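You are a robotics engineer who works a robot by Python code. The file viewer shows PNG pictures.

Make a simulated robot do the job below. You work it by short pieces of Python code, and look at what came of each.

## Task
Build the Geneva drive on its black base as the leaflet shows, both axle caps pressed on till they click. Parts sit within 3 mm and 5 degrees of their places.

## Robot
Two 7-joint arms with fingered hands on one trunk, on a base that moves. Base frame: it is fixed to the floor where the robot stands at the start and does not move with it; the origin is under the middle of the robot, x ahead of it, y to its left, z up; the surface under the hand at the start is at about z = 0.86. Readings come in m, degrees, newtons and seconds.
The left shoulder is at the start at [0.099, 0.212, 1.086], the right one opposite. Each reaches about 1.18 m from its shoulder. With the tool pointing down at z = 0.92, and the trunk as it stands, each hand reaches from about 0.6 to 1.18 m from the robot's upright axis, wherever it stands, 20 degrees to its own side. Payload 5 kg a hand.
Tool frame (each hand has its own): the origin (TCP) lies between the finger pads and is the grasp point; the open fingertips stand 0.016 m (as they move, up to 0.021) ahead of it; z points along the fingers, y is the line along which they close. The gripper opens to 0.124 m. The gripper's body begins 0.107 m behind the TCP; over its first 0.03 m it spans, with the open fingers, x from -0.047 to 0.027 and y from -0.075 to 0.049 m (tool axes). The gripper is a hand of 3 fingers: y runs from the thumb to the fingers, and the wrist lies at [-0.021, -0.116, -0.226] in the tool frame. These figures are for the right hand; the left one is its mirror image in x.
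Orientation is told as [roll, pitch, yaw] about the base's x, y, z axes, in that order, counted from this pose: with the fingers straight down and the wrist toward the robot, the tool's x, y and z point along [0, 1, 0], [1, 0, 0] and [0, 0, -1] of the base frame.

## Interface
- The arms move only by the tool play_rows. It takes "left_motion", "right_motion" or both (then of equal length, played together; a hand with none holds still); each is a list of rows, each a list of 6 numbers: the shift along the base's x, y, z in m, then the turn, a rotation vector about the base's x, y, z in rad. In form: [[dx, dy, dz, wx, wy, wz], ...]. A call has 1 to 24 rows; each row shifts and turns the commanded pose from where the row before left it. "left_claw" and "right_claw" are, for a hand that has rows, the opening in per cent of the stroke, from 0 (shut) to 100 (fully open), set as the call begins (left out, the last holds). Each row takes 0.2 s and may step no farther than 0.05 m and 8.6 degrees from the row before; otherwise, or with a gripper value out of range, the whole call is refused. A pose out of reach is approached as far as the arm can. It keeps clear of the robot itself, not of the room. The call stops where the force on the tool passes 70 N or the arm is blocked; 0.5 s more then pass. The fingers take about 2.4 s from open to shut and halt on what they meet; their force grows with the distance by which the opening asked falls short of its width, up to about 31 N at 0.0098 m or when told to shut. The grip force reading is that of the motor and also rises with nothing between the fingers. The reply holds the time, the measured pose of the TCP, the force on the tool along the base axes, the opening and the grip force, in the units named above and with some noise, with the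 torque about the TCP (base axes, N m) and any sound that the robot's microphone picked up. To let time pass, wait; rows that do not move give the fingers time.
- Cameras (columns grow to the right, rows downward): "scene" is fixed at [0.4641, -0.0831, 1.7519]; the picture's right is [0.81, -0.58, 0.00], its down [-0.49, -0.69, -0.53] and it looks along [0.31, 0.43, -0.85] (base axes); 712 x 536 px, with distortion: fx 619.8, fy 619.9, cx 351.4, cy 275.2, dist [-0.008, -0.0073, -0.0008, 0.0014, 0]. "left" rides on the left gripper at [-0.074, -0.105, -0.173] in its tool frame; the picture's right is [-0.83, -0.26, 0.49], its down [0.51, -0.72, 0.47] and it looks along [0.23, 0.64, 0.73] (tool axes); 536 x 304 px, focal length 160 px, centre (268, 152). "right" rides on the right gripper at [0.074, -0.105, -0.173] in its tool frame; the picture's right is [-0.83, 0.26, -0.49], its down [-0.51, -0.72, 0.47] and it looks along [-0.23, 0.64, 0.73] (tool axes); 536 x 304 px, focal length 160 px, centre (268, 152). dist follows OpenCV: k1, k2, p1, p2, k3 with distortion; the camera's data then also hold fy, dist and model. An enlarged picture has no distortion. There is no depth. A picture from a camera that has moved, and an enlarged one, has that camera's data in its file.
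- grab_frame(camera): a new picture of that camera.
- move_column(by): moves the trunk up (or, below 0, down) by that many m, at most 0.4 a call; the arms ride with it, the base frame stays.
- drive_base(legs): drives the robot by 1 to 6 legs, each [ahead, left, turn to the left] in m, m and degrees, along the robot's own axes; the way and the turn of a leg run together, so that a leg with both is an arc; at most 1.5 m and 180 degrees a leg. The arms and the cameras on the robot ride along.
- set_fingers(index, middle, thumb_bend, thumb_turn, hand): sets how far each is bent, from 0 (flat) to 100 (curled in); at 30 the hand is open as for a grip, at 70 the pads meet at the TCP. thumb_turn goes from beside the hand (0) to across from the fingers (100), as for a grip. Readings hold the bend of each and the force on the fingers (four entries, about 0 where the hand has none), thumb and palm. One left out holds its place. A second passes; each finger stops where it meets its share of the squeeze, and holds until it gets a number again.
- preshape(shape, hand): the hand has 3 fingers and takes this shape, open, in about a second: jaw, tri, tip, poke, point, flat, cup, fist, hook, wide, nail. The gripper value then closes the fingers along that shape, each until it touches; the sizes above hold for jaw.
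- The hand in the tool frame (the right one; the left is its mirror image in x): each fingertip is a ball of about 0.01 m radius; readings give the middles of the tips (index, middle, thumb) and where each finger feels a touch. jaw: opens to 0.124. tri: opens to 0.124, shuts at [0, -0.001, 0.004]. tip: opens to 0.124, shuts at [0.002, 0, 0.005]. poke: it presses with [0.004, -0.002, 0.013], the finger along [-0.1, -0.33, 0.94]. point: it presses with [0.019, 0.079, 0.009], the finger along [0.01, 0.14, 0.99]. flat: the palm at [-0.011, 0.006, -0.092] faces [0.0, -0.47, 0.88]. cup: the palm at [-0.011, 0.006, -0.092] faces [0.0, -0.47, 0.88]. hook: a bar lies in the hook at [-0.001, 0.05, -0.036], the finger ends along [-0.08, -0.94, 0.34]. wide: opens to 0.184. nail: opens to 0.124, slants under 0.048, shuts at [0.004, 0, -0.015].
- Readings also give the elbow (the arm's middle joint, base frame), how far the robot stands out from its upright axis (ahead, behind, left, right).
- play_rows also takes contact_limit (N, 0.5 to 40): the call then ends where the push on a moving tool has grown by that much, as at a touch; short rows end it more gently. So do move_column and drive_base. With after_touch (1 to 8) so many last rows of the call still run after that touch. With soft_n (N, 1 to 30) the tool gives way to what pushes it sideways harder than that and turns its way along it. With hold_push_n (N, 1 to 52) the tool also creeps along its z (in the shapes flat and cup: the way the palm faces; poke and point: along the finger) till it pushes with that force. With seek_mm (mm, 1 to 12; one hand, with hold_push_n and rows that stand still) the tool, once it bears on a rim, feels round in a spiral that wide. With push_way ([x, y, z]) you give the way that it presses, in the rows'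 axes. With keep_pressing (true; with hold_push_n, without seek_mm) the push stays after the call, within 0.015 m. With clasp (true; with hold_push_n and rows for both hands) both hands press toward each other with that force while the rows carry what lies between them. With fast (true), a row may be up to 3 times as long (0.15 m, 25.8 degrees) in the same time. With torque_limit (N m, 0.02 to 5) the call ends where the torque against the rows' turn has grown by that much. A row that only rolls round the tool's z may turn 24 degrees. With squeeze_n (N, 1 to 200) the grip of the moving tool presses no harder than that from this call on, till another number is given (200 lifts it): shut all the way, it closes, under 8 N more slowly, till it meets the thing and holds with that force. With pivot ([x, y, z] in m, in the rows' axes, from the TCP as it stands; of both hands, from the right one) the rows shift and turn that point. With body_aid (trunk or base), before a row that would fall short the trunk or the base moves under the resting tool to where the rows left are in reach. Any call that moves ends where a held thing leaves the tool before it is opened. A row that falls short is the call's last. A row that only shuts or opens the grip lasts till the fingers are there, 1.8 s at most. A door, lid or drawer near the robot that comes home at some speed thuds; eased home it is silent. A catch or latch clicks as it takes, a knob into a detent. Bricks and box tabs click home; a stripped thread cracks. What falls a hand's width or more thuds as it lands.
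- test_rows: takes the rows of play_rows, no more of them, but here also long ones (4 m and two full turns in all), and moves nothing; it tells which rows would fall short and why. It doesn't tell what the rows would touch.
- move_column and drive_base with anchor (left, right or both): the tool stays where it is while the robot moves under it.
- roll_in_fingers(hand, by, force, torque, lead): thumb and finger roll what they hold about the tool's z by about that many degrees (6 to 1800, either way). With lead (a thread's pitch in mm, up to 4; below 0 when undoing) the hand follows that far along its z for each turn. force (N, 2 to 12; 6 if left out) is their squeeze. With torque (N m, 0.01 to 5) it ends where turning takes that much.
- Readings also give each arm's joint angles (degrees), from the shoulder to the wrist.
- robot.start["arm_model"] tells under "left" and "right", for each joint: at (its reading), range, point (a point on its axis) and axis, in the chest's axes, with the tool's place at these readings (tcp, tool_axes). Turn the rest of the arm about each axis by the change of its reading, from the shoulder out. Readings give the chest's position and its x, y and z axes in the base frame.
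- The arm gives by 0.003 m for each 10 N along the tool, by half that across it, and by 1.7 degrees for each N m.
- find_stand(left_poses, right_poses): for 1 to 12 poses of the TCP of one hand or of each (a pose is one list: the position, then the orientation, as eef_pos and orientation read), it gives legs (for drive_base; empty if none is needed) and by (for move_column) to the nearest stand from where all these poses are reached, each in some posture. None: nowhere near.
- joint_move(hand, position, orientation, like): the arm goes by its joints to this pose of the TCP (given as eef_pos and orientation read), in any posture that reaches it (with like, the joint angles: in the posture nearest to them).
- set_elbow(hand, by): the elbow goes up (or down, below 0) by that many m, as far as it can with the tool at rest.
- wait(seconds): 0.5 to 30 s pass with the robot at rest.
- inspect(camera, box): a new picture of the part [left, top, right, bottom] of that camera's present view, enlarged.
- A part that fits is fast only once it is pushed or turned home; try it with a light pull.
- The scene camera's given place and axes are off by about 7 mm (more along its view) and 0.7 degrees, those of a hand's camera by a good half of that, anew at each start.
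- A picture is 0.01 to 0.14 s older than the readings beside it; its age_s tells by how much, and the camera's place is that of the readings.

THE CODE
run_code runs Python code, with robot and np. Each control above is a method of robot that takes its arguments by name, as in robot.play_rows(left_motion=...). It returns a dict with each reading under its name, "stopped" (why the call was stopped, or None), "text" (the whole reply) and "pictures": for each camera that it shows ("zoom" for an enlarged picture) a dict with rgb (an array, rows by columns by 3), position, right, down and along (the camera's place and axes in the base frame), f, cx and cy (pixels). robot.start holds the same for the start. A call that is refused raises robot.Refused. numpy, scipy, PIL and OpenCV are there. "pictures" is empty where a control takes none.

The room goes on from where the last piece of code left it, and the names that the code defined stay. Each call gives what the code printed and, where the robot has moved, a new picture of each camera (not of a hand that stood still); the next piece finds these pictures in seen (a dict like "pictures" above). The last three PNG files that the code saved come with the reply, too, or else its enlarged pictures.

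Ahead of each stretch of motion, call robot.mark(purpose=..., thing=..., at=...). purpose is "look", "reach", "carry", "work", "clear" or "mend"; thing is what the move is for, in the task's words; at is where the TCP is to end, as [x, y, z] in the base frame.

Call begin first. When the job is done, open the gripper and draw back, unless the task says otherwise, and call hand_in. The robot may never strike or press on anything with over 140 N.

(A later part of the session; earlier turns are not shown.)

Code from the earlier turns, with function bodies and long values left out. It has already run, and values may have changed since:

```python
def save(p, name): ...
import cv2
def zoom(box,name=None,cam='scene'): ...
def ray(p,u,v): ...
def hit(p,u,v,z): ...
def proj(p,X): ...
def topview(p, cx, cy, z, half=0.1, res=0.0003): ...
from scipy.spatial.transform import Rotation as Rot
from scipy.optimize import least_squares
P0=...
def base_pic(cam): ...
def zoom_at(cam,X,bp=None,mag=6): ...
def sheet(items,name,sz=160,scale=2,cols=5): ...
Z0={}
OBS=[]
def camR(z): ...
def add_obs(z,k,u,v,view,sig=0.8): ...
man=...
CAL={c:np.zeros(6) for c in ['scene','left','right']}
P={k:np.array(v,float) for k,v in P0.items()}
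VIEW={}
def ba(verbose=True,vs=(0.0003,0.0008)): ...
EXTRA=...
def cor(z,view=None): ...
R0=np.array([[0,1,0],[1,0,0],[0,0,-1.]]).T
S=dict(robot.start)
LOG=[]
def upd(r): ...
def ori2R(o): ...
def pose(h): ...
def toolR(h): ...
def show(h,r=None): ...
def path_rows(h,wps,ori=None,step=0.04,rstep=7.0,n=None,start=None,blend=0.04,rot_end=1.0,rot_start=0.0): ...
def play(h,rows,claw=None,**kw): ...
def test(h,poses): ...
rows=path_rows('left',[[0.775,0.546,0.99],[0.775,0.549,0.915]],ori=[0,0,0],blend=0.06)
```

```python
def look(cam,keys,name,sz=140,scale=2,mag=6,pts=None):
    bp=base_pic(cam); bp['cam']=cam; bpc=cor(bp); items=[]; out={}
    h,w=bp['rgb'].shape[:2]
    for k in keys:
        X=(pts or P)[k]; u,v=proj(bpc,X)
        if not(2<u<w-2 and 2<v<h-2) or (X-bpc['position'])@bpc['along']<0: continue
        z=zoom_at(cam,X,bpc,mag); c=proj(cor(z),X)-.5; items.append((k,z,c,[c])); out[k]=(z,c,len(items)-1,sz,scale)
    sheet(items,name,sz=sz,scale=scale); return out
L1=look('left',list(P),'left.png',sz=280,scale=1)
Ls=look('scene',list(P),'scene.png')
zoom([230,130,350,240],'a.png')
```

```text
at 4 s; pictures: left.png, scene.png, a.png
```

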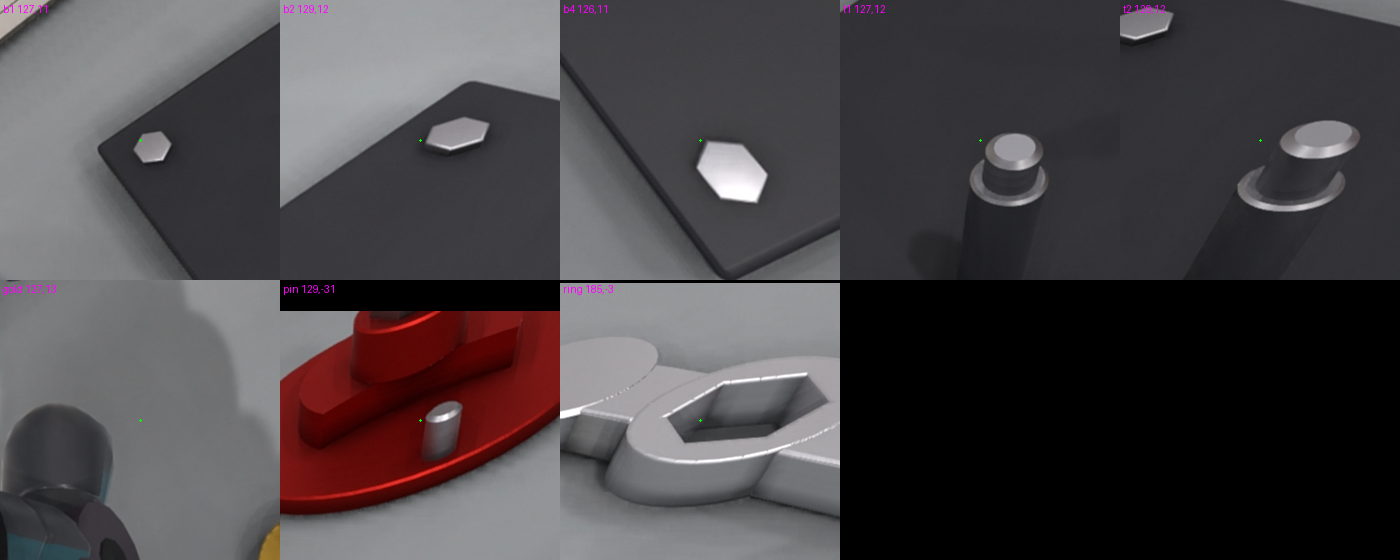

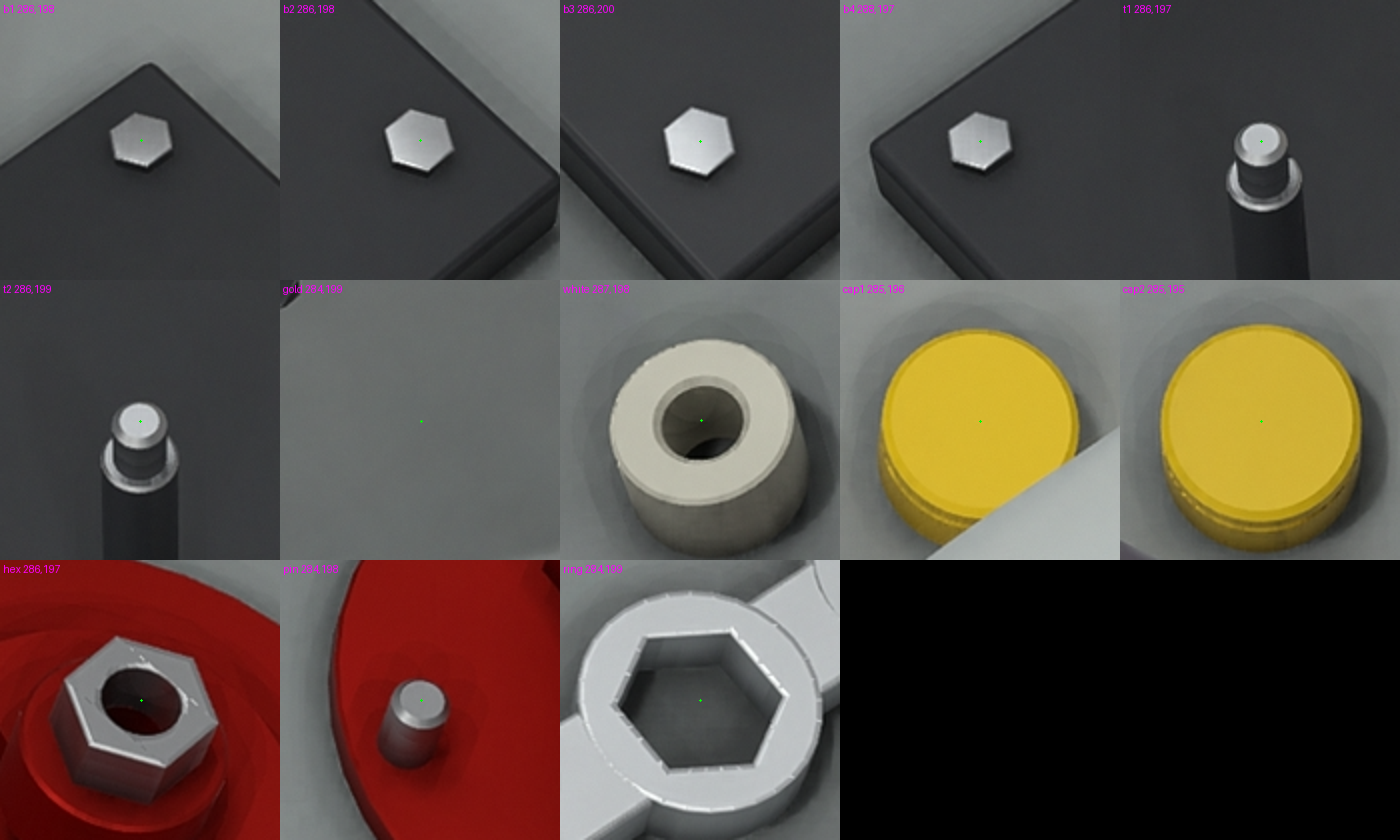

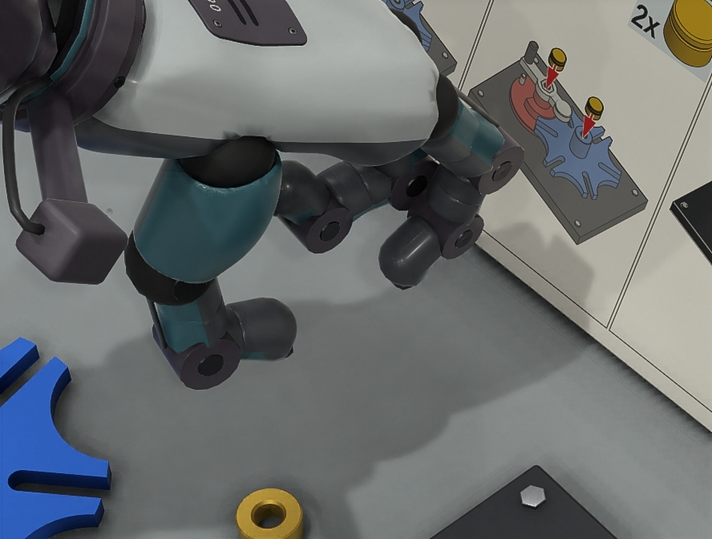

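```python
def findcol(p,lo,hi):
    hsv=cv2.cvtColor(p['rgb'],cv2.COLOR_RGB2HSV); m=cv2.inRange(hsv,lo,hi)
    n,lab,st,ce=cv2.connectedComponentsWithStats(m); return [(ce[i].round(1),st[i,4]) for i in range(1,n) if st[i,4]>30]
for i in range(2):
    z=zoom([230,180,350,270],'a.png'); z['cam']='scene'; c=findcol(z,(15,120,60),(35,255,255)); print(c, [hit(cor(z),*cc[0],0.86).round(4) for cc in c])
save(base_pic('scene'),'b.png'); save(base_pic('left'),'c.png')
```

```text
[(array([250.8, 337.4]), np.int32(4651))] [array([0.7316, 0.5228, 0.86  ])]
[(array([250.8, 337.4]), np.int32(4657))] [array([0.7316, 0.5228, 0.86  ])]
at 4 s; pictures: a.png, b.png, c.png
```

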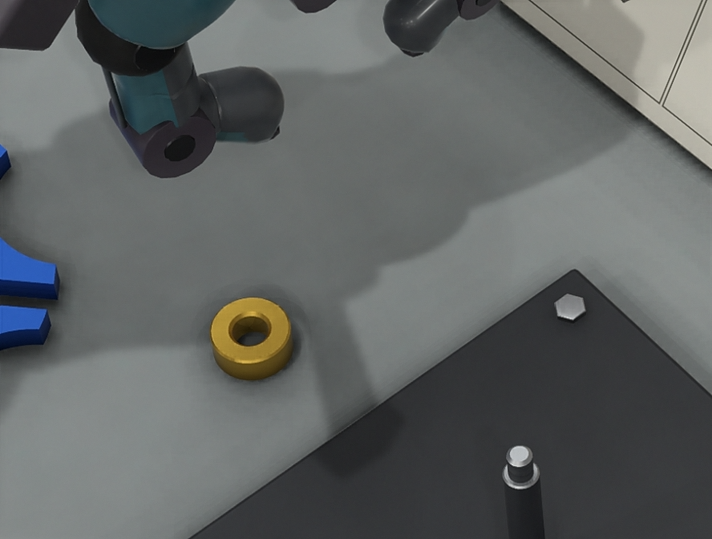

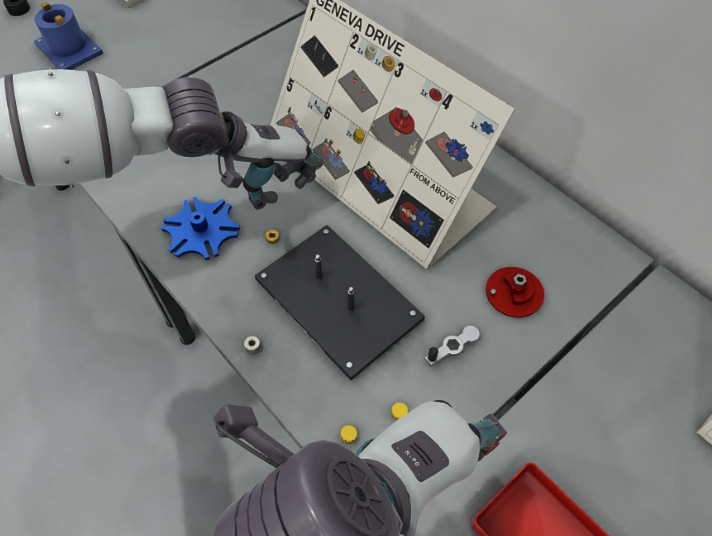

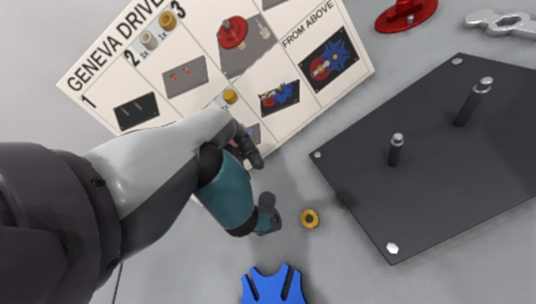

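```python
def addm(L,marks,view,sig=0.8):
    for k,(x,y) in marks.items():
        z,c,i,sz,scale=L[k]; l,t=int(round(c[0]-sz/2)),int(round(c[1]-sz/2)); T=sz*scale
        add_obs(z,k,l+(x-(i%5)*T+.5)/scale,t+(y-(i//5)*T+.5)/scale,view,sig)
addm(L1,dict(b1=(152,147),b2=(457,133),b4=(731,171),t1=(1014,148),t2=(1322,134),pin=(444,410),ring=(747,409)),'left1',1.0)
ba()
zs=zoom([230,180,350,270]); zs['cam']='scene'
P['gold2']=hit(cor(zs),250.5,330,P['gold'][2]); 
bp=base_pic('scene'); bp['cam']='scene'; P['hub']=hit(cor(bp),198,217,P['gold'][2]+0.035)
ks=['gold2','hub']
L1b=look('left',ks,'left.png',sz=280,scale=1); Lsb=look('scene',ks,'scene.png'); Lrb=look('right',ks,'right.png')
```

```text
scene [ 2.4 -3.6  9.3] [-0.03 -0.27  0.18] sd [2.5 2.4 2.8]
left [ 1.1 -2.  -4.6] [-0.22 -0.04  0.08] sd [1.9 1.9 2.8]
right [-2.4  1.1 -1.8] [ 0.15  0.02 -0.2 ] sd [1.9 1.8 2.7]
b1 [0.8045 0.4687 0.874 ] [2.4 2.  2.6]
b2 [0.8256 0.2541 0.8739] [2.4 1.9 2.6]
b3 [0.6907 0.2407 0.874 ] [2.3 1.8 2.6]
b4 [0.6695 0.4553 0.874 ] [2.3 1.9 2.6]
cap1 [0.7089 0.1396 0.8721] [2.3 1.9 2.7]
cap2 [0.6285 0.1558 0.8715] [2.3 1.8 2.7]
gold [0.7741 0.5475 0.8681] [2.5 2.1 2.8]
hex [0.9923 0.1912 0.8999] [2.6 2.  2.8]
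pin [0.9561 0.2084 0.8758] [2.5 2.  2.7]
ring [0.8431 0.1754 0.8683] [2.4 1.9 2.7]
t1 [0.7433 0.3992 0.9338] [2.3 1.9 2.6]
t2 [0.7511 0.3198 0.9338] [2.3 1.8 2.6]
white [0.5886 0.3588 0.8761] [2.3 1.9 2.7]
rms 0.25847129548512693 []
at 4 s; pictures: left.png, scene.png, right.png
```

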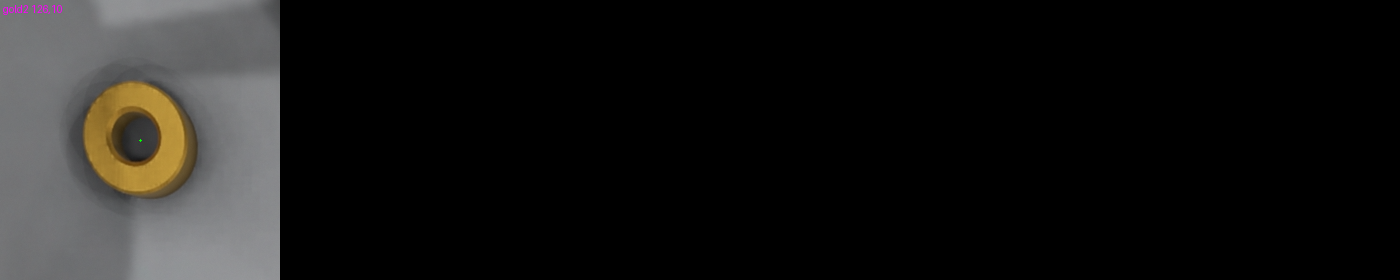

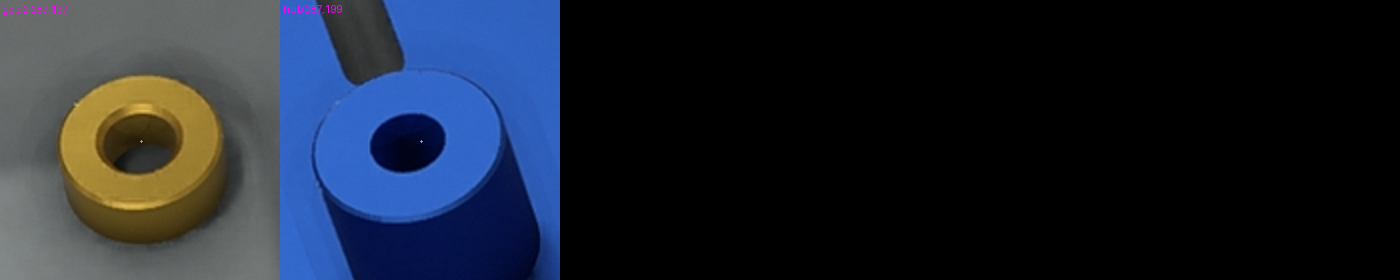

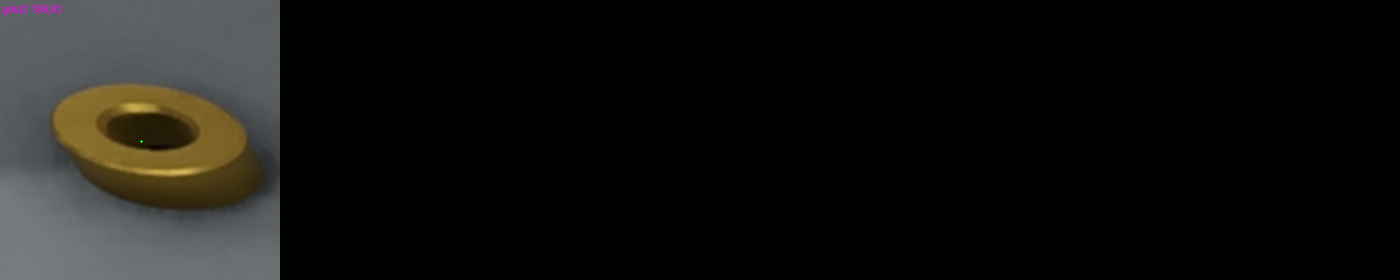

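```python
addm(L1b,dict(gold2=(134,136)),'left1'); addm(Lsb,dict(gold2=(140,139),hub=(407,143)),'scene0'); addm(Lrb,dict(gold2=(148,126)),'right0')
EXTRA.append(lambda p:(p['hub'][2]-0.897)/0.005)
ba(False); print(P['gold2'],P['hub'])
def tips(h):
    p,_=pose(h); return [p+toolR(h)@np.array(t) for t in S[h+'_fingertips']]
def sphere_outline(z,X,r,n=48):
    d=X-z['position']; D=np.linalg.norm(d); d=d/D; a=np.cross(d,[0,0,1.]); a/=np.linalg.norm(a); b=np.cross(d,a)
    t=np.linspace(0,2*np.pi,n,endpoint=False)
    return proj(z,X+r*(np.cos(t)[:,None]*a+np.sin(t)[:,None]*b))
T=tips('left'); items=[]; TZ={}
for cam in ['scene','left','right']:
    bp=base_pic(cam); bp['cam']=cam
    for j in (0,2):
        z=zoom_at(cam,T[j],cor(bp)); zc=cor(z); c=proj(zc,T[j])-.5; TZ[cam,j]=z
        items.append((f'{cam}{j}',z,c,[c]+list(sphere_outline(zc,T[j],0.01,24)-.5)))
sheet(items,'a.png',sz=160,scale=3,cols=3)
```

```text
[0.72738695 0.52132838 0.8690839 ] [0.63327708 0.61036383 0.89700679]
at 4 s; pictures: a.png
```

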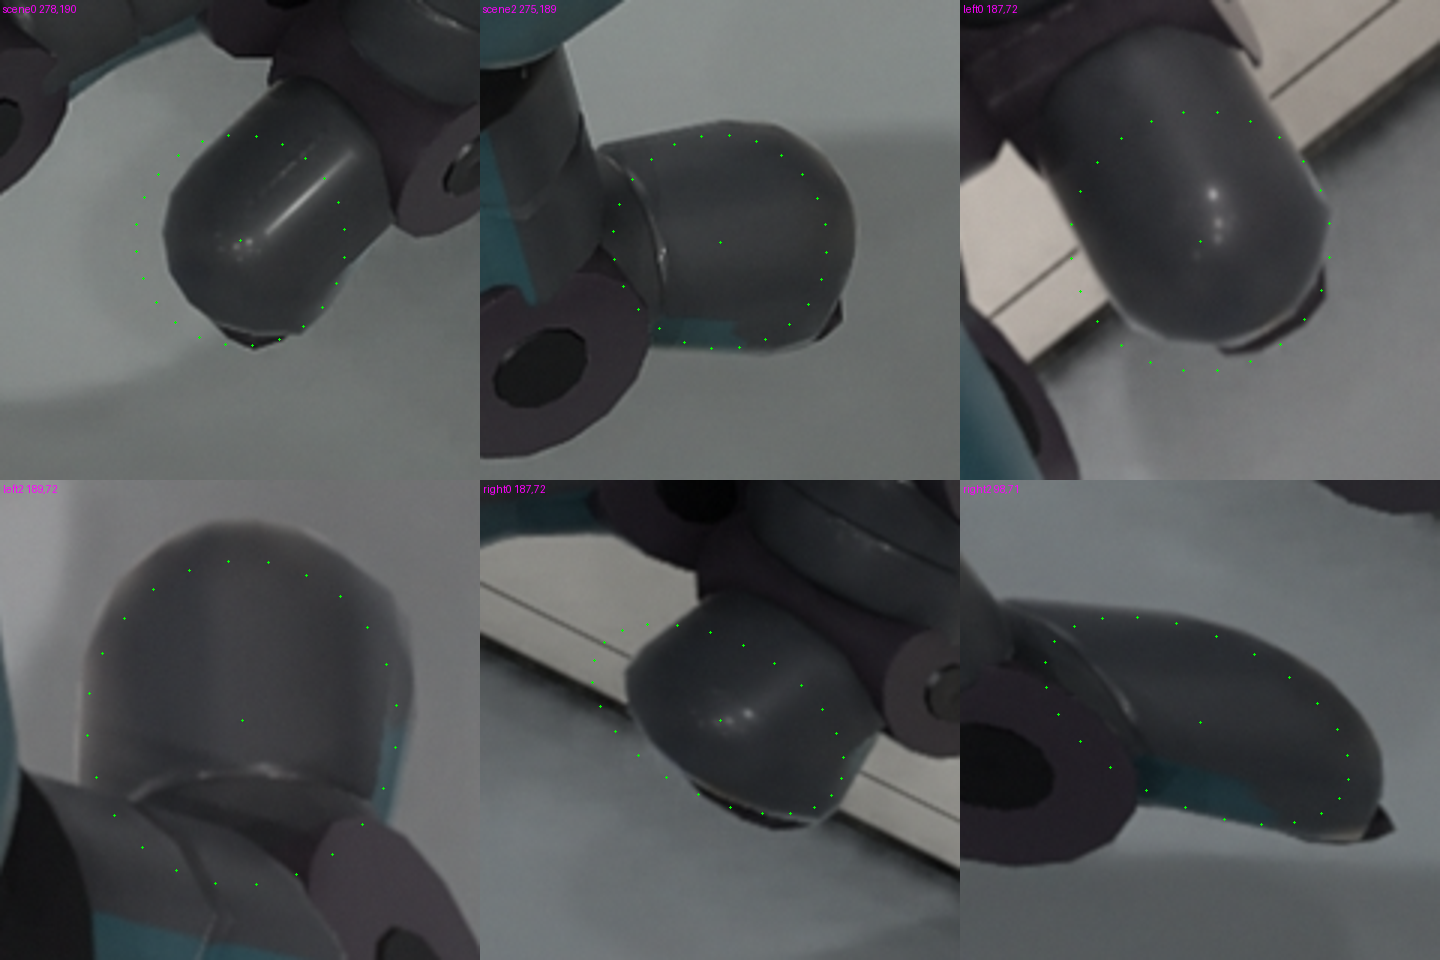

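```python
KNOWN={}
mk={('scene',0):(259,238),('scene',2):(743,237),('left',0):(1208,226),('left',2):(247,687),('right',0):(742,718),('right',2):(1228,717)}
for i,((cam,j),(x,y)) in enumerate(mk.items()):
    z=TZ[cam,j]; c=items[i][2]; l,t=int(round(c[0]-80)),int(round(c[1]-80))
    k=f'Ltip{j}'; P[k]=T[j].copy(); KNOWN[k]=T[j].copy()
    add_obs(z,k,l+(x-(i%3)*480+.5)/3,t+(y-(i//3)*480+.5)/3,{'scene':'scene0','left':'left1','right':'right0'}[cam],2.0)
EXTRA.append(lambda p:np.concatenate([(p[k]-v)/0.0007 for k,v in KNOWN.items()]))
ba()
```

```text
scene [ 0.4 -1.7  9.5] [ 0.08 -0.25  0.17] sd [2.2 2.2 2.2]
left [ 0.9 -0.7 -5.4] [-0.23 -0.07  0.05] sd [0.7 0.8 1.2]
right [-3.3  1.  -2.8] [ 0.13  0.02 -0.28] sd [1.4 1.2 1.5]
Ltip0 [0.8032 0.5449 0.931 ] [0.6 0.6 0.6]
Ltip2 [0.7471 0.5463 0.9317] [0.6 0.6 0.6]
b1 [0.8032 0.4695 0.8741] [0.7 0.8 0.9]
b2 [0.8243 0.255  0.8741] [0.9 0.9 0.9]
b3 [0.6895 0.2415 0.8741] [0.9 0.9 0.9]
b4 [0.6681 0.456  0.8741] [0.7 0.8 0.9]
cap1 [0.7076 0.1405 0.8724] [1.1 1.  1.2]
cap2 [0.6273 0.1565 0.8718] [1.1 1.  1.2]
gold [0.7732 0.549  0.8674] [0.8 1.1 1.3]
gold2 [0.7258 0.5223 0.8687] [0.7 0.8 1.2]
hex [0.9911 0.1922 0.9   ] [1.3 1.  1.2]
hub [0.6316 0.6111 0.897 ] [1.2 4.2 5. ]
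pin [0.9549 0.2094 0.8759] [1.1 1.  1. ]
ring [0.8419 0.1764 0.8684] [1.1 1.  1. ]
t1 [0.7419 0.4    0.9339] [0.7 0.8 0.9]
t2 [0.7498 0.3206 0.934 ] [0.8 0.8 0.9]
white [0.5874 0.3596 0.8761] [0.9 0.9 1.3]
rms 0.617816342876305 [('scene0', 'gold2', array([ 2.4, -2.9])), ('right0', 'gold2', array([-1.7,  3.4]))]
at 4 s; pictures: none, as the robot has not moved
```

```python
def circ(X,r,n=24):
    t=np.linspace(0,2*np.pi,n,endpoint=False); return X+r*np.stack([np.cos(t),np.sin(t),0*t],1)
items=[]
for cam,view in [('scene',None),('left','left1'),('right','right0')]:
    bp=base_pic(cam); bp['cam']=cam
    z=zoom_at(cam,P['gold2'],cor(bp)); zc=cor(z,view); c=proj(zc,P['gold2'])-.5
    print(cam,z['position'],z['along'],z['age_s'])
    items.append((cam,z,c,[c]+list(proj(zc,circ(P['gold2'],0.012))-.5)+list(proj(zc,circ(P['gold2']-[0,0,.008],0.012))-.5)))
sheet(items,'a.png',sz=160,scale=3,cols=3)
print([(o['view'],o['pos'],o['u'],o['v']) for o in OBS if o['id']=='gold2'],VIEW)
print([(o['view'],o['pos']) for o in OBS if o['id']=='b1'])
```

```text
scene [ 0.4641 -0.0831  1.7519] [ 0.3116  0.4322 -0.8462] 0.021
left [0.6712 0.4753 1.0912] [ 0.6406  0.2308 -0.7324] 0.038
right [0.4962 0.0874 1.3143] [ 0.6416 -0.2314 -0.7313] 0.047
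[('left1', array([0.6712, 0.4753, 1.0912]), 260.5, 146.5), ('scene0', array([ 0.4641, -0.0831,  1.7519]), 357.25, 266.75), ('right0', array([0.4962, 0.0874, 1.3143]), 273.25, 145.25)] {'left0': array([ 2.59594390e-05,  6.90941984e-05, -6.95444005e-05, -3.11511672e-04,
        2.94474305e-04,  6.22027806e-04]), 'right0': array([-4.47548512e-05,  1.46788339e-05, -1.39607762e-05,  8.24598924e-05,
        1.01945774e-05, -1.63165972e-04]), 'left1': array([-1.19106477e-05, -8.04553149e-05,  4.48467178e-05,  1.71203472e-04,
       -3.37931577e-04, -5.87556826e-04])}
[('scene0', array([ 0.4641, -0.0831,  1.7519])), ('left0', array([0.4197, 0.3386, 1.3171])), ('right0', array([0.4963, 0.0874, 1.3142])), ('left1', array([0.6712, 0.4753, 1.0912]))]
at 4 s; pictures: a.png
```

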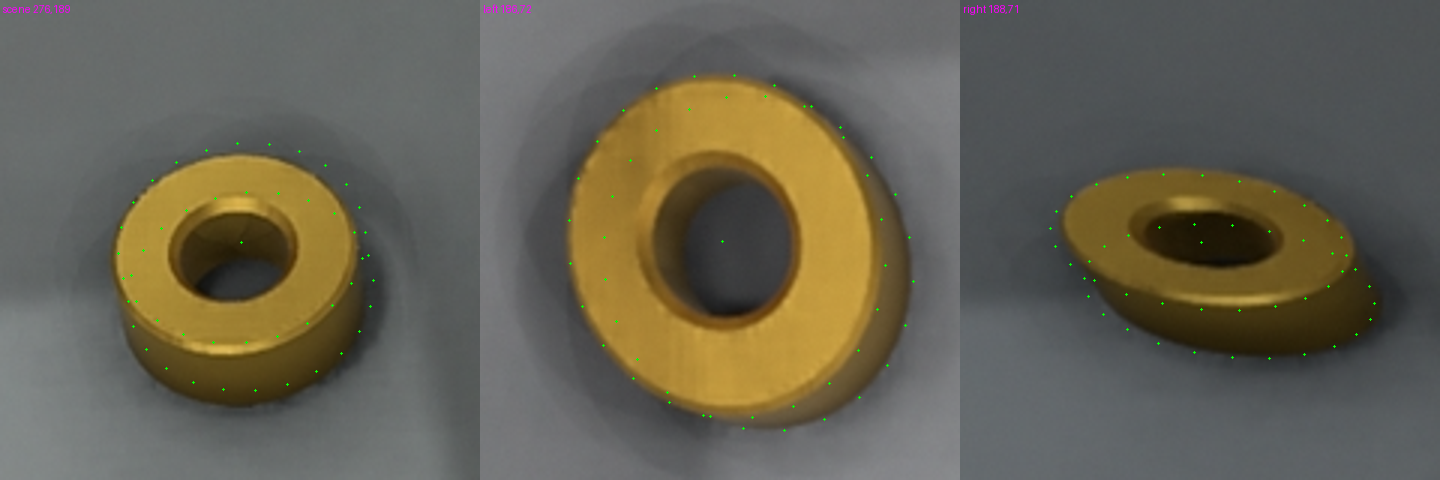

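```python
Lr=look('right',['b1','b2','b3','b4','t1','t2','white','gold2','cap1','cap2'],'right.png')
Ll=look('left',['b1','b2','b4','t1','t2'],'left.png')
Ls=look('scene',['b1','b2','b3','b4','t1','t2','white','gold2','cap1','cap2'],'scene.png')
```

```text
at 4 s; pictures: right.png, left.png, scene.png
```

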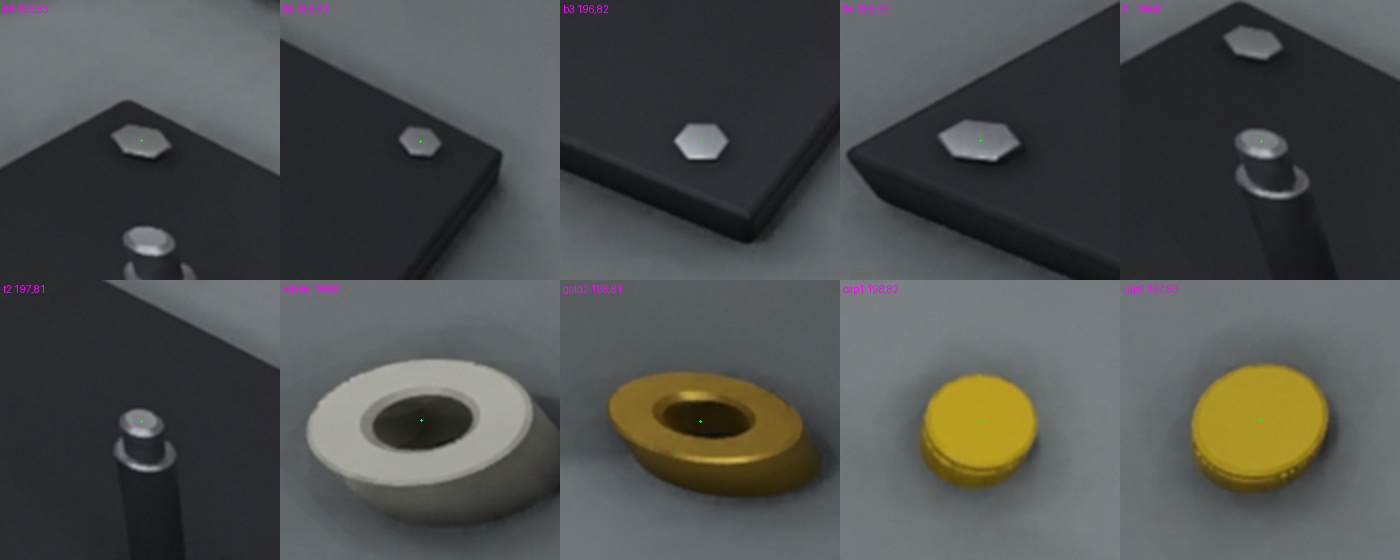

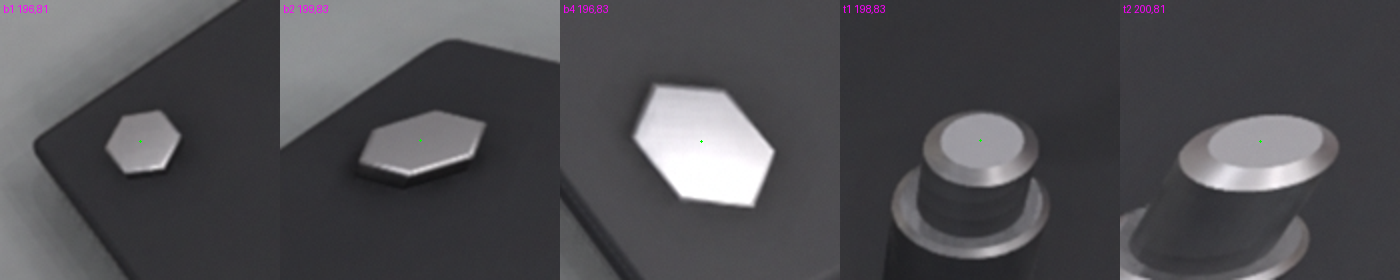

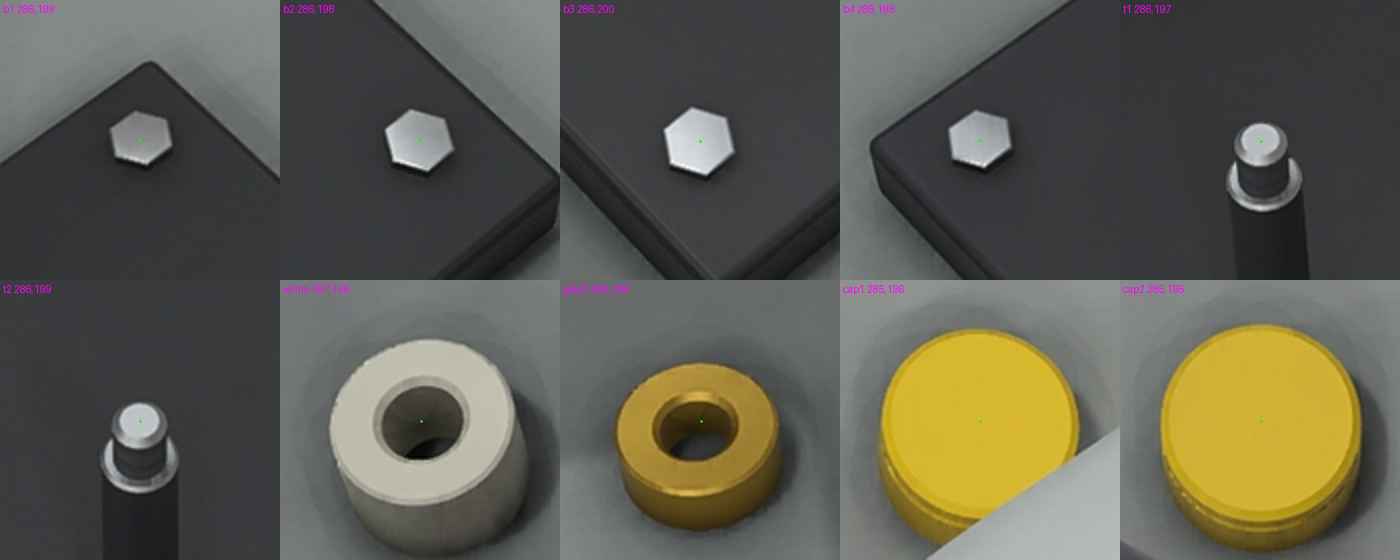

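```python
OBS[:]=[o for o in OBS if o['id']!='gold2']; g2=P.pop('gold2'); ba(False)
robot.mark(purpose='reach',thing='gold spacer',at=[0.724,0.524,0.864])
play('left',path_rows('left',[[0.7235,0.524,0.880]],ori=[0,0,0],step=0.025)); show('left')
def fit_circle(zc,X,r,sign=None,rng=0.006,res=0.0001,ch=None,arc=None,z=None):
    # find centre of a horizontal circle of radius r near X by radial edge strength
    half=r+rng+0.003; im=topview(zc|{'cx':zc['cx']-.5,'cy':zc['cy']-.5},X[0],X[1],X[2],half,res).astype(np.float32)
    g=im.mean(2) if ch is None else ch(im)
    g=cv2.GaussianBlur(g,(0,0),1.5); n=g.shape[0]
    gx=cv2.Sobel(g,cv2.CV_32F,1,0); gy=cv2.Sobel(g,cv2.CV_32F,0,1)
    m=np.hypot(gx,gy); s=np.sqrt(m+1e-6); gx/=s+2; gy/=s+2
    k=int(r/res)+3; yy,xx=np.mgrid[-k:k+1,-k:k+1]; rr=np.hypot(xx,yy); w=np.exp(-(rr-r/res)**2/2/1.2**2)
    if arc is not None: w=w*arc(np.degrees(np.arctan2(-xx,-yy)))
    sc=cv2.filter2D(gx,-1,(w*xx/(rr+1e-9)).astype(np.float32))+cv2.filter2D(gy,-1,(w*yy/(rr+1e-9)).astype(np.float32))
    sc=sc*sign if sign else np.abs(sc)
    c=n//2; q=int(rng/res); sub=sc[c-q:c+q,c-q:c+q]; i,j=np.unravel_index(sub.argmax(),sub.shape); i+=c-q; j+=c-q
    return np.array([X[0]+half-(i+.5)*res,X[1]+half-(j+.5)*res,X[2]])
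def view(cam,X,mag=6):
    bp=base_pic(cam); bp['cam']=cam; return zoom_at(cam,np.array(X),cor(bp),mag)
items=[]
for cam in ['scene','left','right']:
    z=view(cam,g2); zc=cor(z); X=fit_circle(zc,np.array([0.724,0.521,0.868]),0.012,sign=-1,ch=lambda im:im[...,0]-im[...,2],arc=lambda a:np.abs(a-45)<100); print(cam,X)
    c=proj(zc,X)-.5; items.append((cam,z,c,[c]+list(proj(zc,circ(X,0.012))-.5)))
sheet(items,'a.png',sz=240,scale=2,cols=3)
```

```text
t 5.5 stop: None | pos [0.7239, 0.5233, 0.8797] ori [0.1, -0.1, 0.0] F [0.2, 0.7, 0.0] T [-0.01, 0.01, 0.02] w 0.036 gf 0.0
   tips [[-0.0041, 0.0278, -0.0151], [0.0121, -0.004, -0.0569], [-0.0025, -0.0287, -0.0154]] ff [0.0, 0.0, 0.0, 0.0, 0.1, 0.0] q [10.3, 106.3, 16.8, 106.5, 83.0, -42.9, 31.0]
   > left joints allow a turn about the tool's z of: [180.0, -170.0]
scene [0.72435 0.52185 0.868  ]
left [0.72475 0.52135 0.868  ]
right [0.72435 0.52155 0.868  ]
at 5 s; pictures: scene, left, a.png
```

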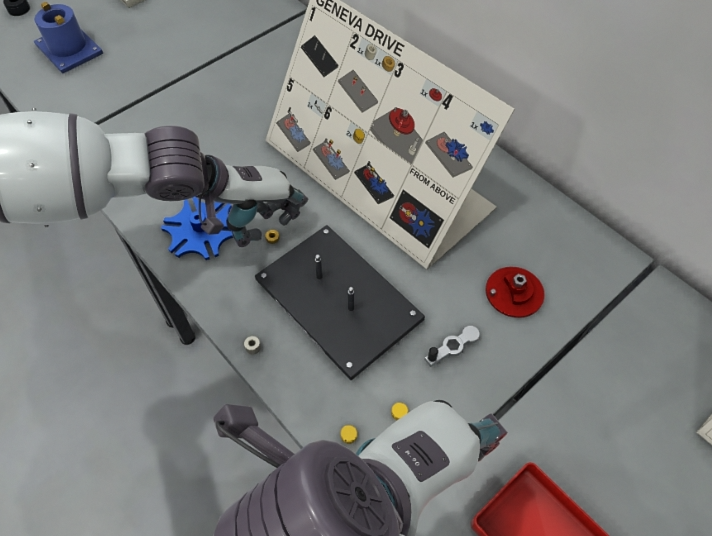

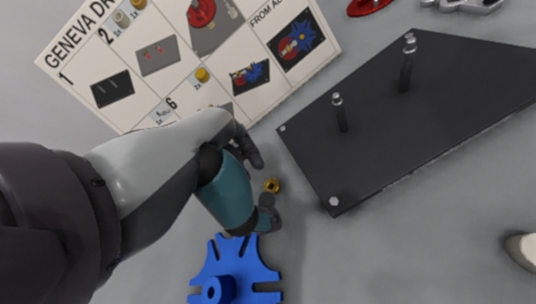

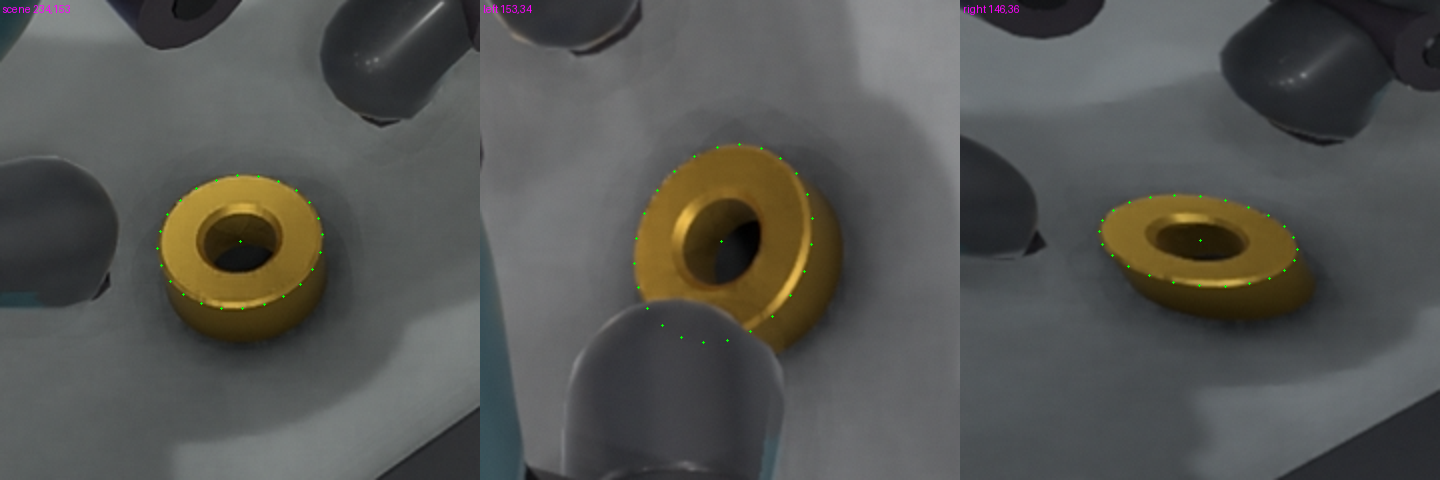

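```python
p,_=pose('left'); d=np.array([0.7249,0.525,0.864])-p
rows=[list(d*0.5)+[0,0,0]]*2+[[0,0,-0.003,0,0,0]]*4
play('left',rows,contact_limit=3); show('left')
z=view('scene',[0.7245,0.5216,0.868]); save(z,'a.png')
z=view('left',[0.7245,0.5216,0.868],4); save(z,'b.png')
```

```text
t 7.6 stop: stopped in row 6 (left hand): the force on the tool changed by as much as was asked; the commanded pose now lies on the row's line, as far along as the tool got | pos [0.7235, 0.5242, 0.8545] ori [0.1, -0.2, 0.0] F [1.0, 0.3, 0.7] T [-0.02, -0.04, 0.01] w 0.0361 gf 0.1
   tips [[-0.0041, 0.0278, -0.0151], [0.0121, -0.004, -0.0569], [-0.0025, -0.0287, -0.0154]] ff [1.0, 0.1, 0.0, 0.0, 0.0, 0.0] q [7.7, 106.5, 16.5, 106.3, 81.1, -40.3, 32.4]
   > left_touch: [[-0.0096, 0.0228, -0.0059], -, -]
   > left joints allow a turn about the tool's z of: [180.0, -170.0]
   > stopped in row 6 (left hand): the force on the tool changed by as much as was asked; the commanded pose now lies on the row's line, as far along as the tool got
at 8 s; pictures: scene, left, a.png, b.png
```

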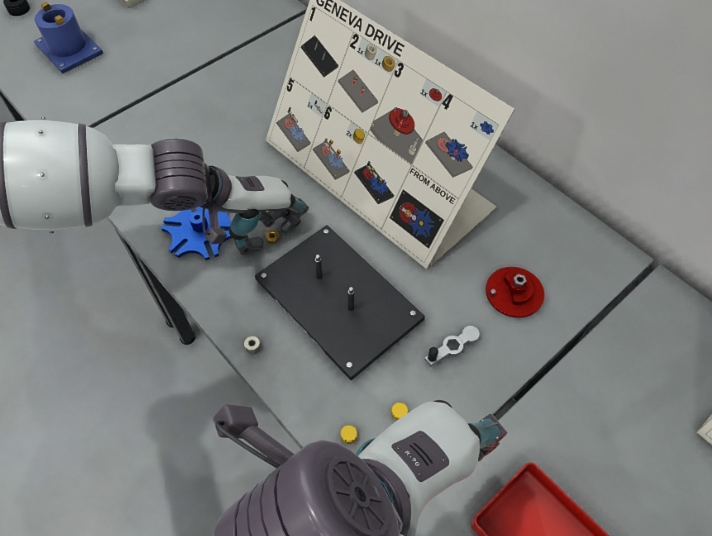

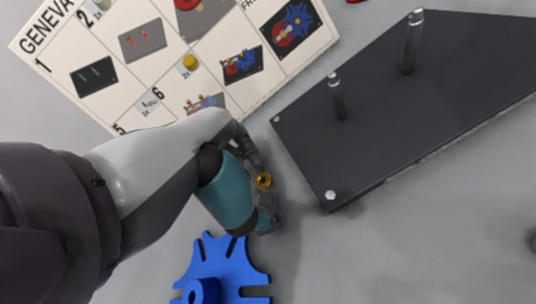

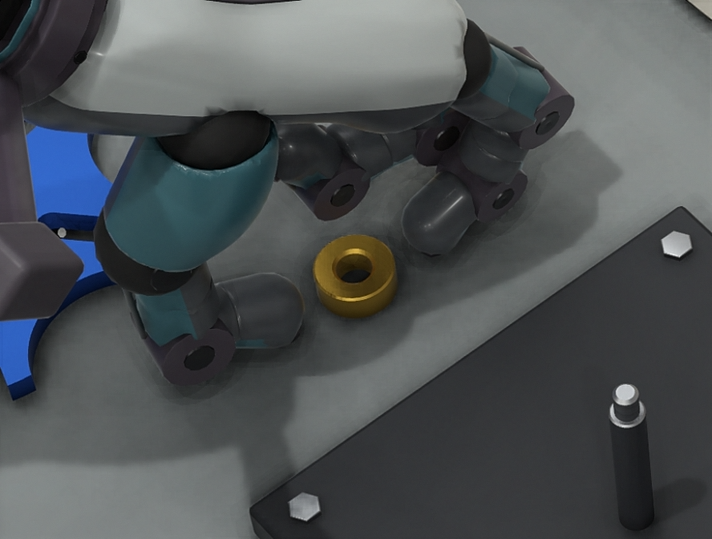

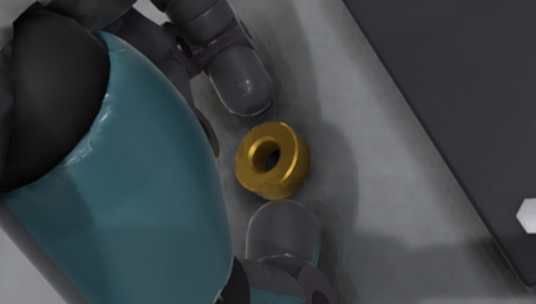

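```python
play('left',[[0]*6]*4,claw=0,squeeze_n=5,hold_push_n=3); show('left')
z=view('scene',[0.7245,0.5216,0.868]); save(z,'a.png')
z=view('left',[0.7245,0.5216,0.868],4); save(z,'b.png')
```

```text
t 10.3 stop: None | pos [0.7255, 0.5245, 0.8538] ori [0.1, -0.1, 0.0] F [0.6, 1.1, 4.1] T [-0.02, 0.02, 0.0] w 0.0196 gf 4.9
   tips [[-0.0045, 0.0175, -0.0151], [0.0128, -0.0026, -0.0694], [-0.003, -0.0221, -0.0168]] ff [6.7, 0.0, 0.1, 0.0, 4.3, 0.1] q [7.5, 106.5, 16.5, 106.3, 81.0, -40.1, 32.5]
   > left_mean force: [0.39, 0.28, 2.68]
   > left_touch: [[-0.0071, 0.0108, -0.0112], -, [-0.0044, -0.0136, -0.015]]
   > right_mean force: [-0.01, -0.05, 0.31]
   > left joints allow a turn about the tool's z of: [180.0, -170.0]
at 10 s; pictures: scene, left, a.png, b.png
```

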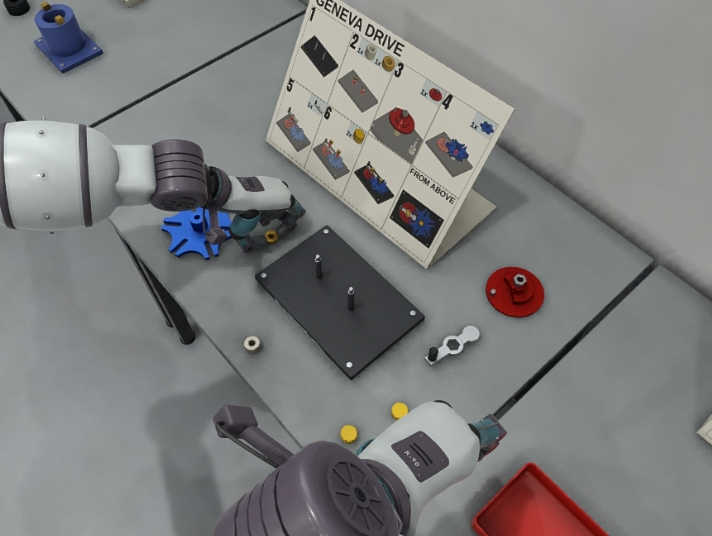

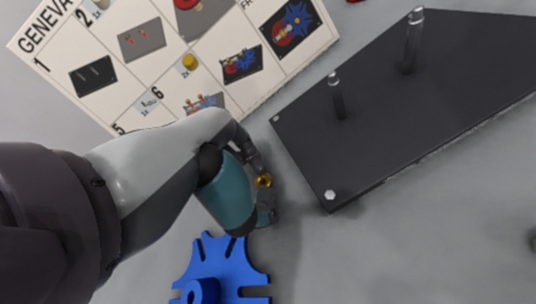

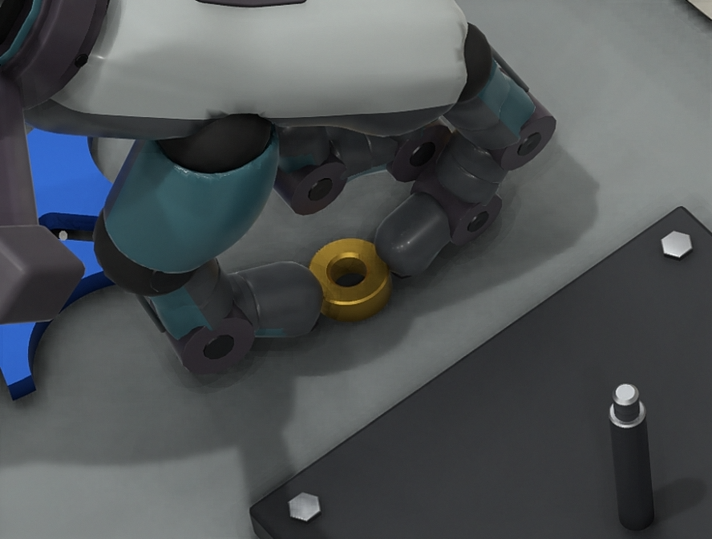

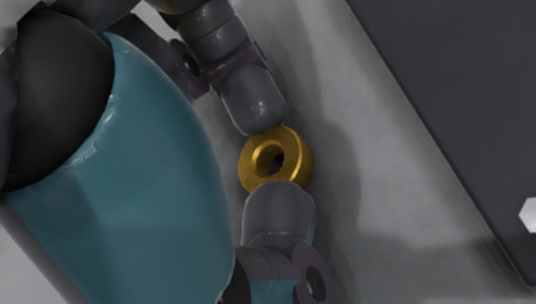

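```python
robot.mark(purpose='carry',thing='gold spacer',at=[0.7435,0.4035,0.868])
p,r=pose('left')
up=[[0,0,0.006,0,0,0],[0,0,0.008,0,0,0],[0,0,0.008,0,0,0]]
rows=path_rows('left',[[p[0],p[1],0.955],[0.7435,0.4035,0.955],[0.7435,0.4035,0.935]],ori=[0,0,0],start=(p+[0,0,.022],r),step=0.03,blend=0.06)
play('left',up+rows.tolist()); show('left')
def inhand(h,off): return pose(h)[0]+toolR(h)@np.array(off)
Xg=inhand('left',[-0.0035,-0.0015,-0.0145])
items=[]
for cam in ['scene','left','right']:
    z=view(cam,Xg-[0,0,.008]); zc=cor(z); X=fit_circle(zc,Xg,0.012,sign=-1,ch=lambda im:im[...,0]-im[...,2],arc=lambda a:np.abs(a-90)<50); print(cam,X)
    c=proj(zc,Xg-[0,0,.008])-.5; items.append((cam,z,c,[proj(zc,P['t1'])-.5]+list(proj(zc,circ(Xg,0.012))-.5)))
sheet(items,'a.png',sz=240,scale=2,cols=3); print(Xg,P['t1'])
```

```text
t 13.2 stop: None | pos [0.7418, 0.4035, 0.9329] ori [-0.4, 0.1, 0.1] F [-0.2, 0.4, -0.5] T [-0.01, 0.0, 0.0] w 0.015 gf 5.3
   tips [[-0.0053, 0.0165, -0.0141], [0.0128, -0.0026, -0.0694], [-0.0023, -0.0217, -0.0157]] ff [4.1, 0.1, 0.0, 0.0, 4.3, 0.0] q [6.3, 119.3, 22.9, 112.0, 83.1, -42.8, 47.6]
   > left_touch: [[-0.0036, 0.0087, -0.0079], -, [-0.0032, -0.0144, -0.0062]]
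   > left joints allow a turn about the tool's z of: [200.0, -150.0]
scene [0.73778129 0.39554874 0.94742668]
left [0.73658129 0.39594874 0.94742668]
right [0.73738129 0.39414874 0.94742668]
[0.74033129 0.40009874 0.94742668] [0.7419436  0.40001208 0.93380514]
at 13 s; pictures: scene, left, a.png
```

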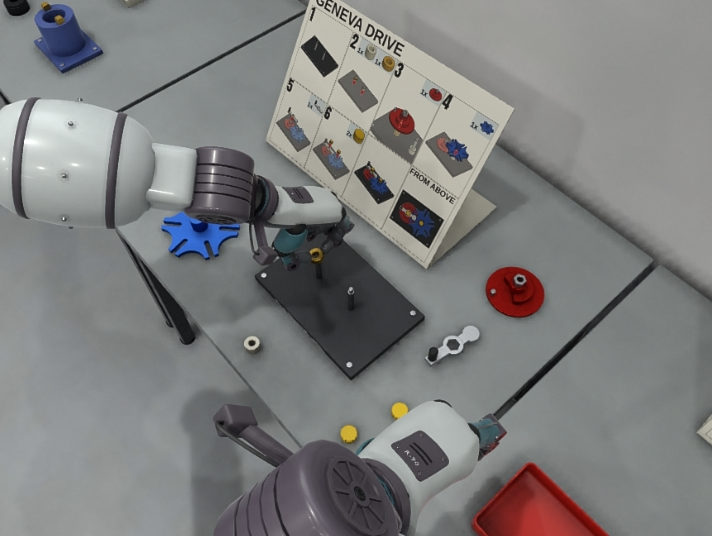

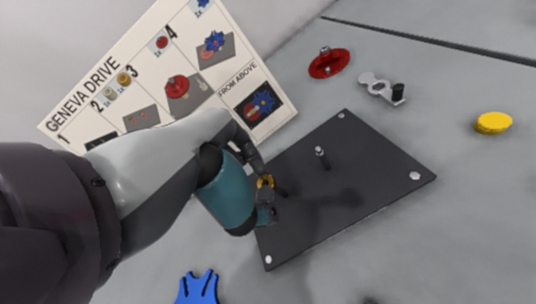

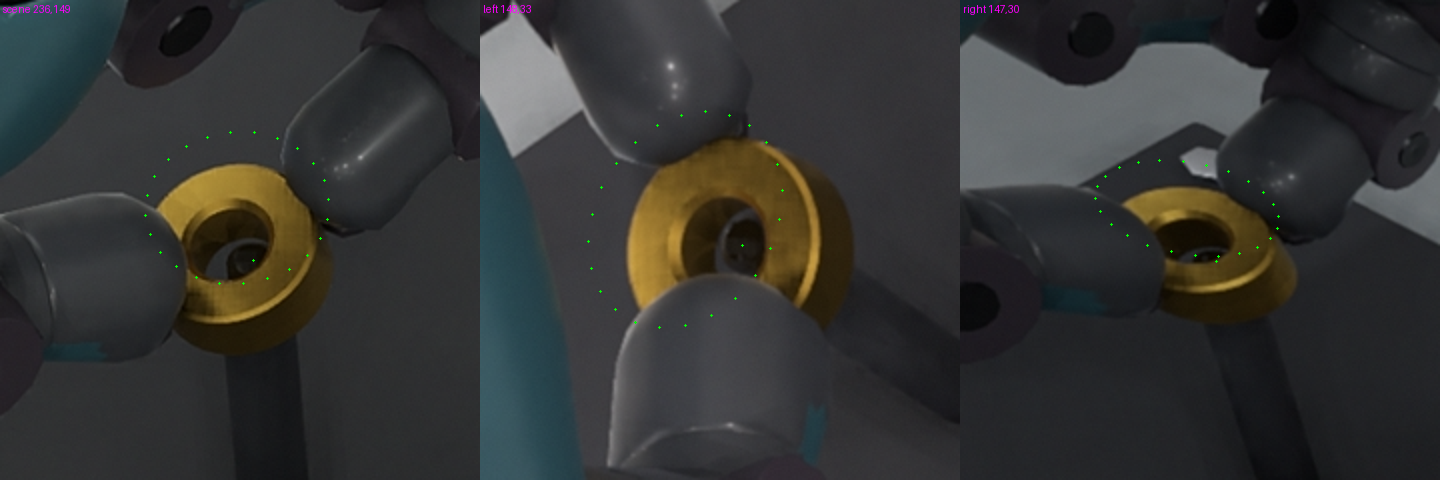

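```python
ZZ=[(it[1],it[2]) for it in items]
def sheet2px(i,x,y,c,sz=240,scale=2,cols=3):
    l,t=int(round(c[0]-sz/2)),int(round(c[1]-sz/2)); T=sz*scale
    return l+(x-(i%cols)*T+.5)/scale, t+(y-(i//cols)*T+.5)/scale
# points on the top face's outer rim (r~11.6) and on the bottom rim (r~12), and chamfer rim of bore (r~6.3)
pts={0:dict(top=[(160,203),(190,175),(240,164),(280,172),(312,215),(313,250),(295,290),(260,316),(222,324),(195,320)],bot=[(200,349),(235,356),(275,347),(310,321),(329,288)],bore=[(236,198),(268,212),(272,245),(247,275),(212,283),(192,222)]),
     1:dict(top=[(627,245),(640,185),(722,139),(760,141),(797,175),(817,240),(808,292),(634,305)],bot=[(853,255),(845,205),(845,298),(826,326)],bore=[(668,240),(690,203),(725,194),(758,212),(770,255)]),
     2:dict(top=[(1122,205),(1160,187),(1205,191),(1262,222),(1277,250),(1258,280),(1210,293),(1170,289)],bot=[(1185,318),(1222,323),(1270,311),(1297,278)],bore=[(1190,211),(1225,221),(1234,244),(1205,263),(1170,262)])}
def fitcyl(pts,ZZ,X0,rings,conv=sheet2px):
    def res(x):
        Rm=Rot.from_rotvec([x[3],x[4],0]).as_matrix(); n=Rm[:,2]; e=[]
        for i,d in pts.items():
            z,c=ZZ[i]; zc=cor(z)
            for nm,pp in d.items():
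                r,dz=rings[nm]; C=x[:3]+n*dz
                for (a,b) in pp:
                    o,dv=ray(zc,*conv(i,a,b,c)); Y=o+dv*((C-o)@n)/(dv@n); e.append((np.linalg.norm(Y-C)-r)*1000)
        return np.array(e)
    s=least_squares(res,np.r_[X0,0,0],x_scale=[.001]*3+[.05]*2,loss='soft_l1',f_scale=.3)
    n=Rot.from_rotvec([s.x[3],s.x[4],0]).as_matrix()[:,2]
    print('top',s.x[:3].round(4),'n',n.round(3),'rms',np.sqrt((s.fun**2).mean()).round(2)); return s.x[:3],n
C,n=fitcyl(pts,ZZ,Xg-[0,0,.005],dict(top=(0.0117,0),bot=(0.0119,-0.0077),bore=(0.0062,0)))
print('bottom',C-0.008*n,'tip',P['t1'])
```

```text
top [0.7384 0.3994 0.9415] n [-0.221  0.008  0.975] rms 0.4
bottom [0.74014804 0.39934277 0.93366664] tip [0.7419436  0.40001208 0.93380514]
at 13 s; pictures: none, as the robot has not moved
```

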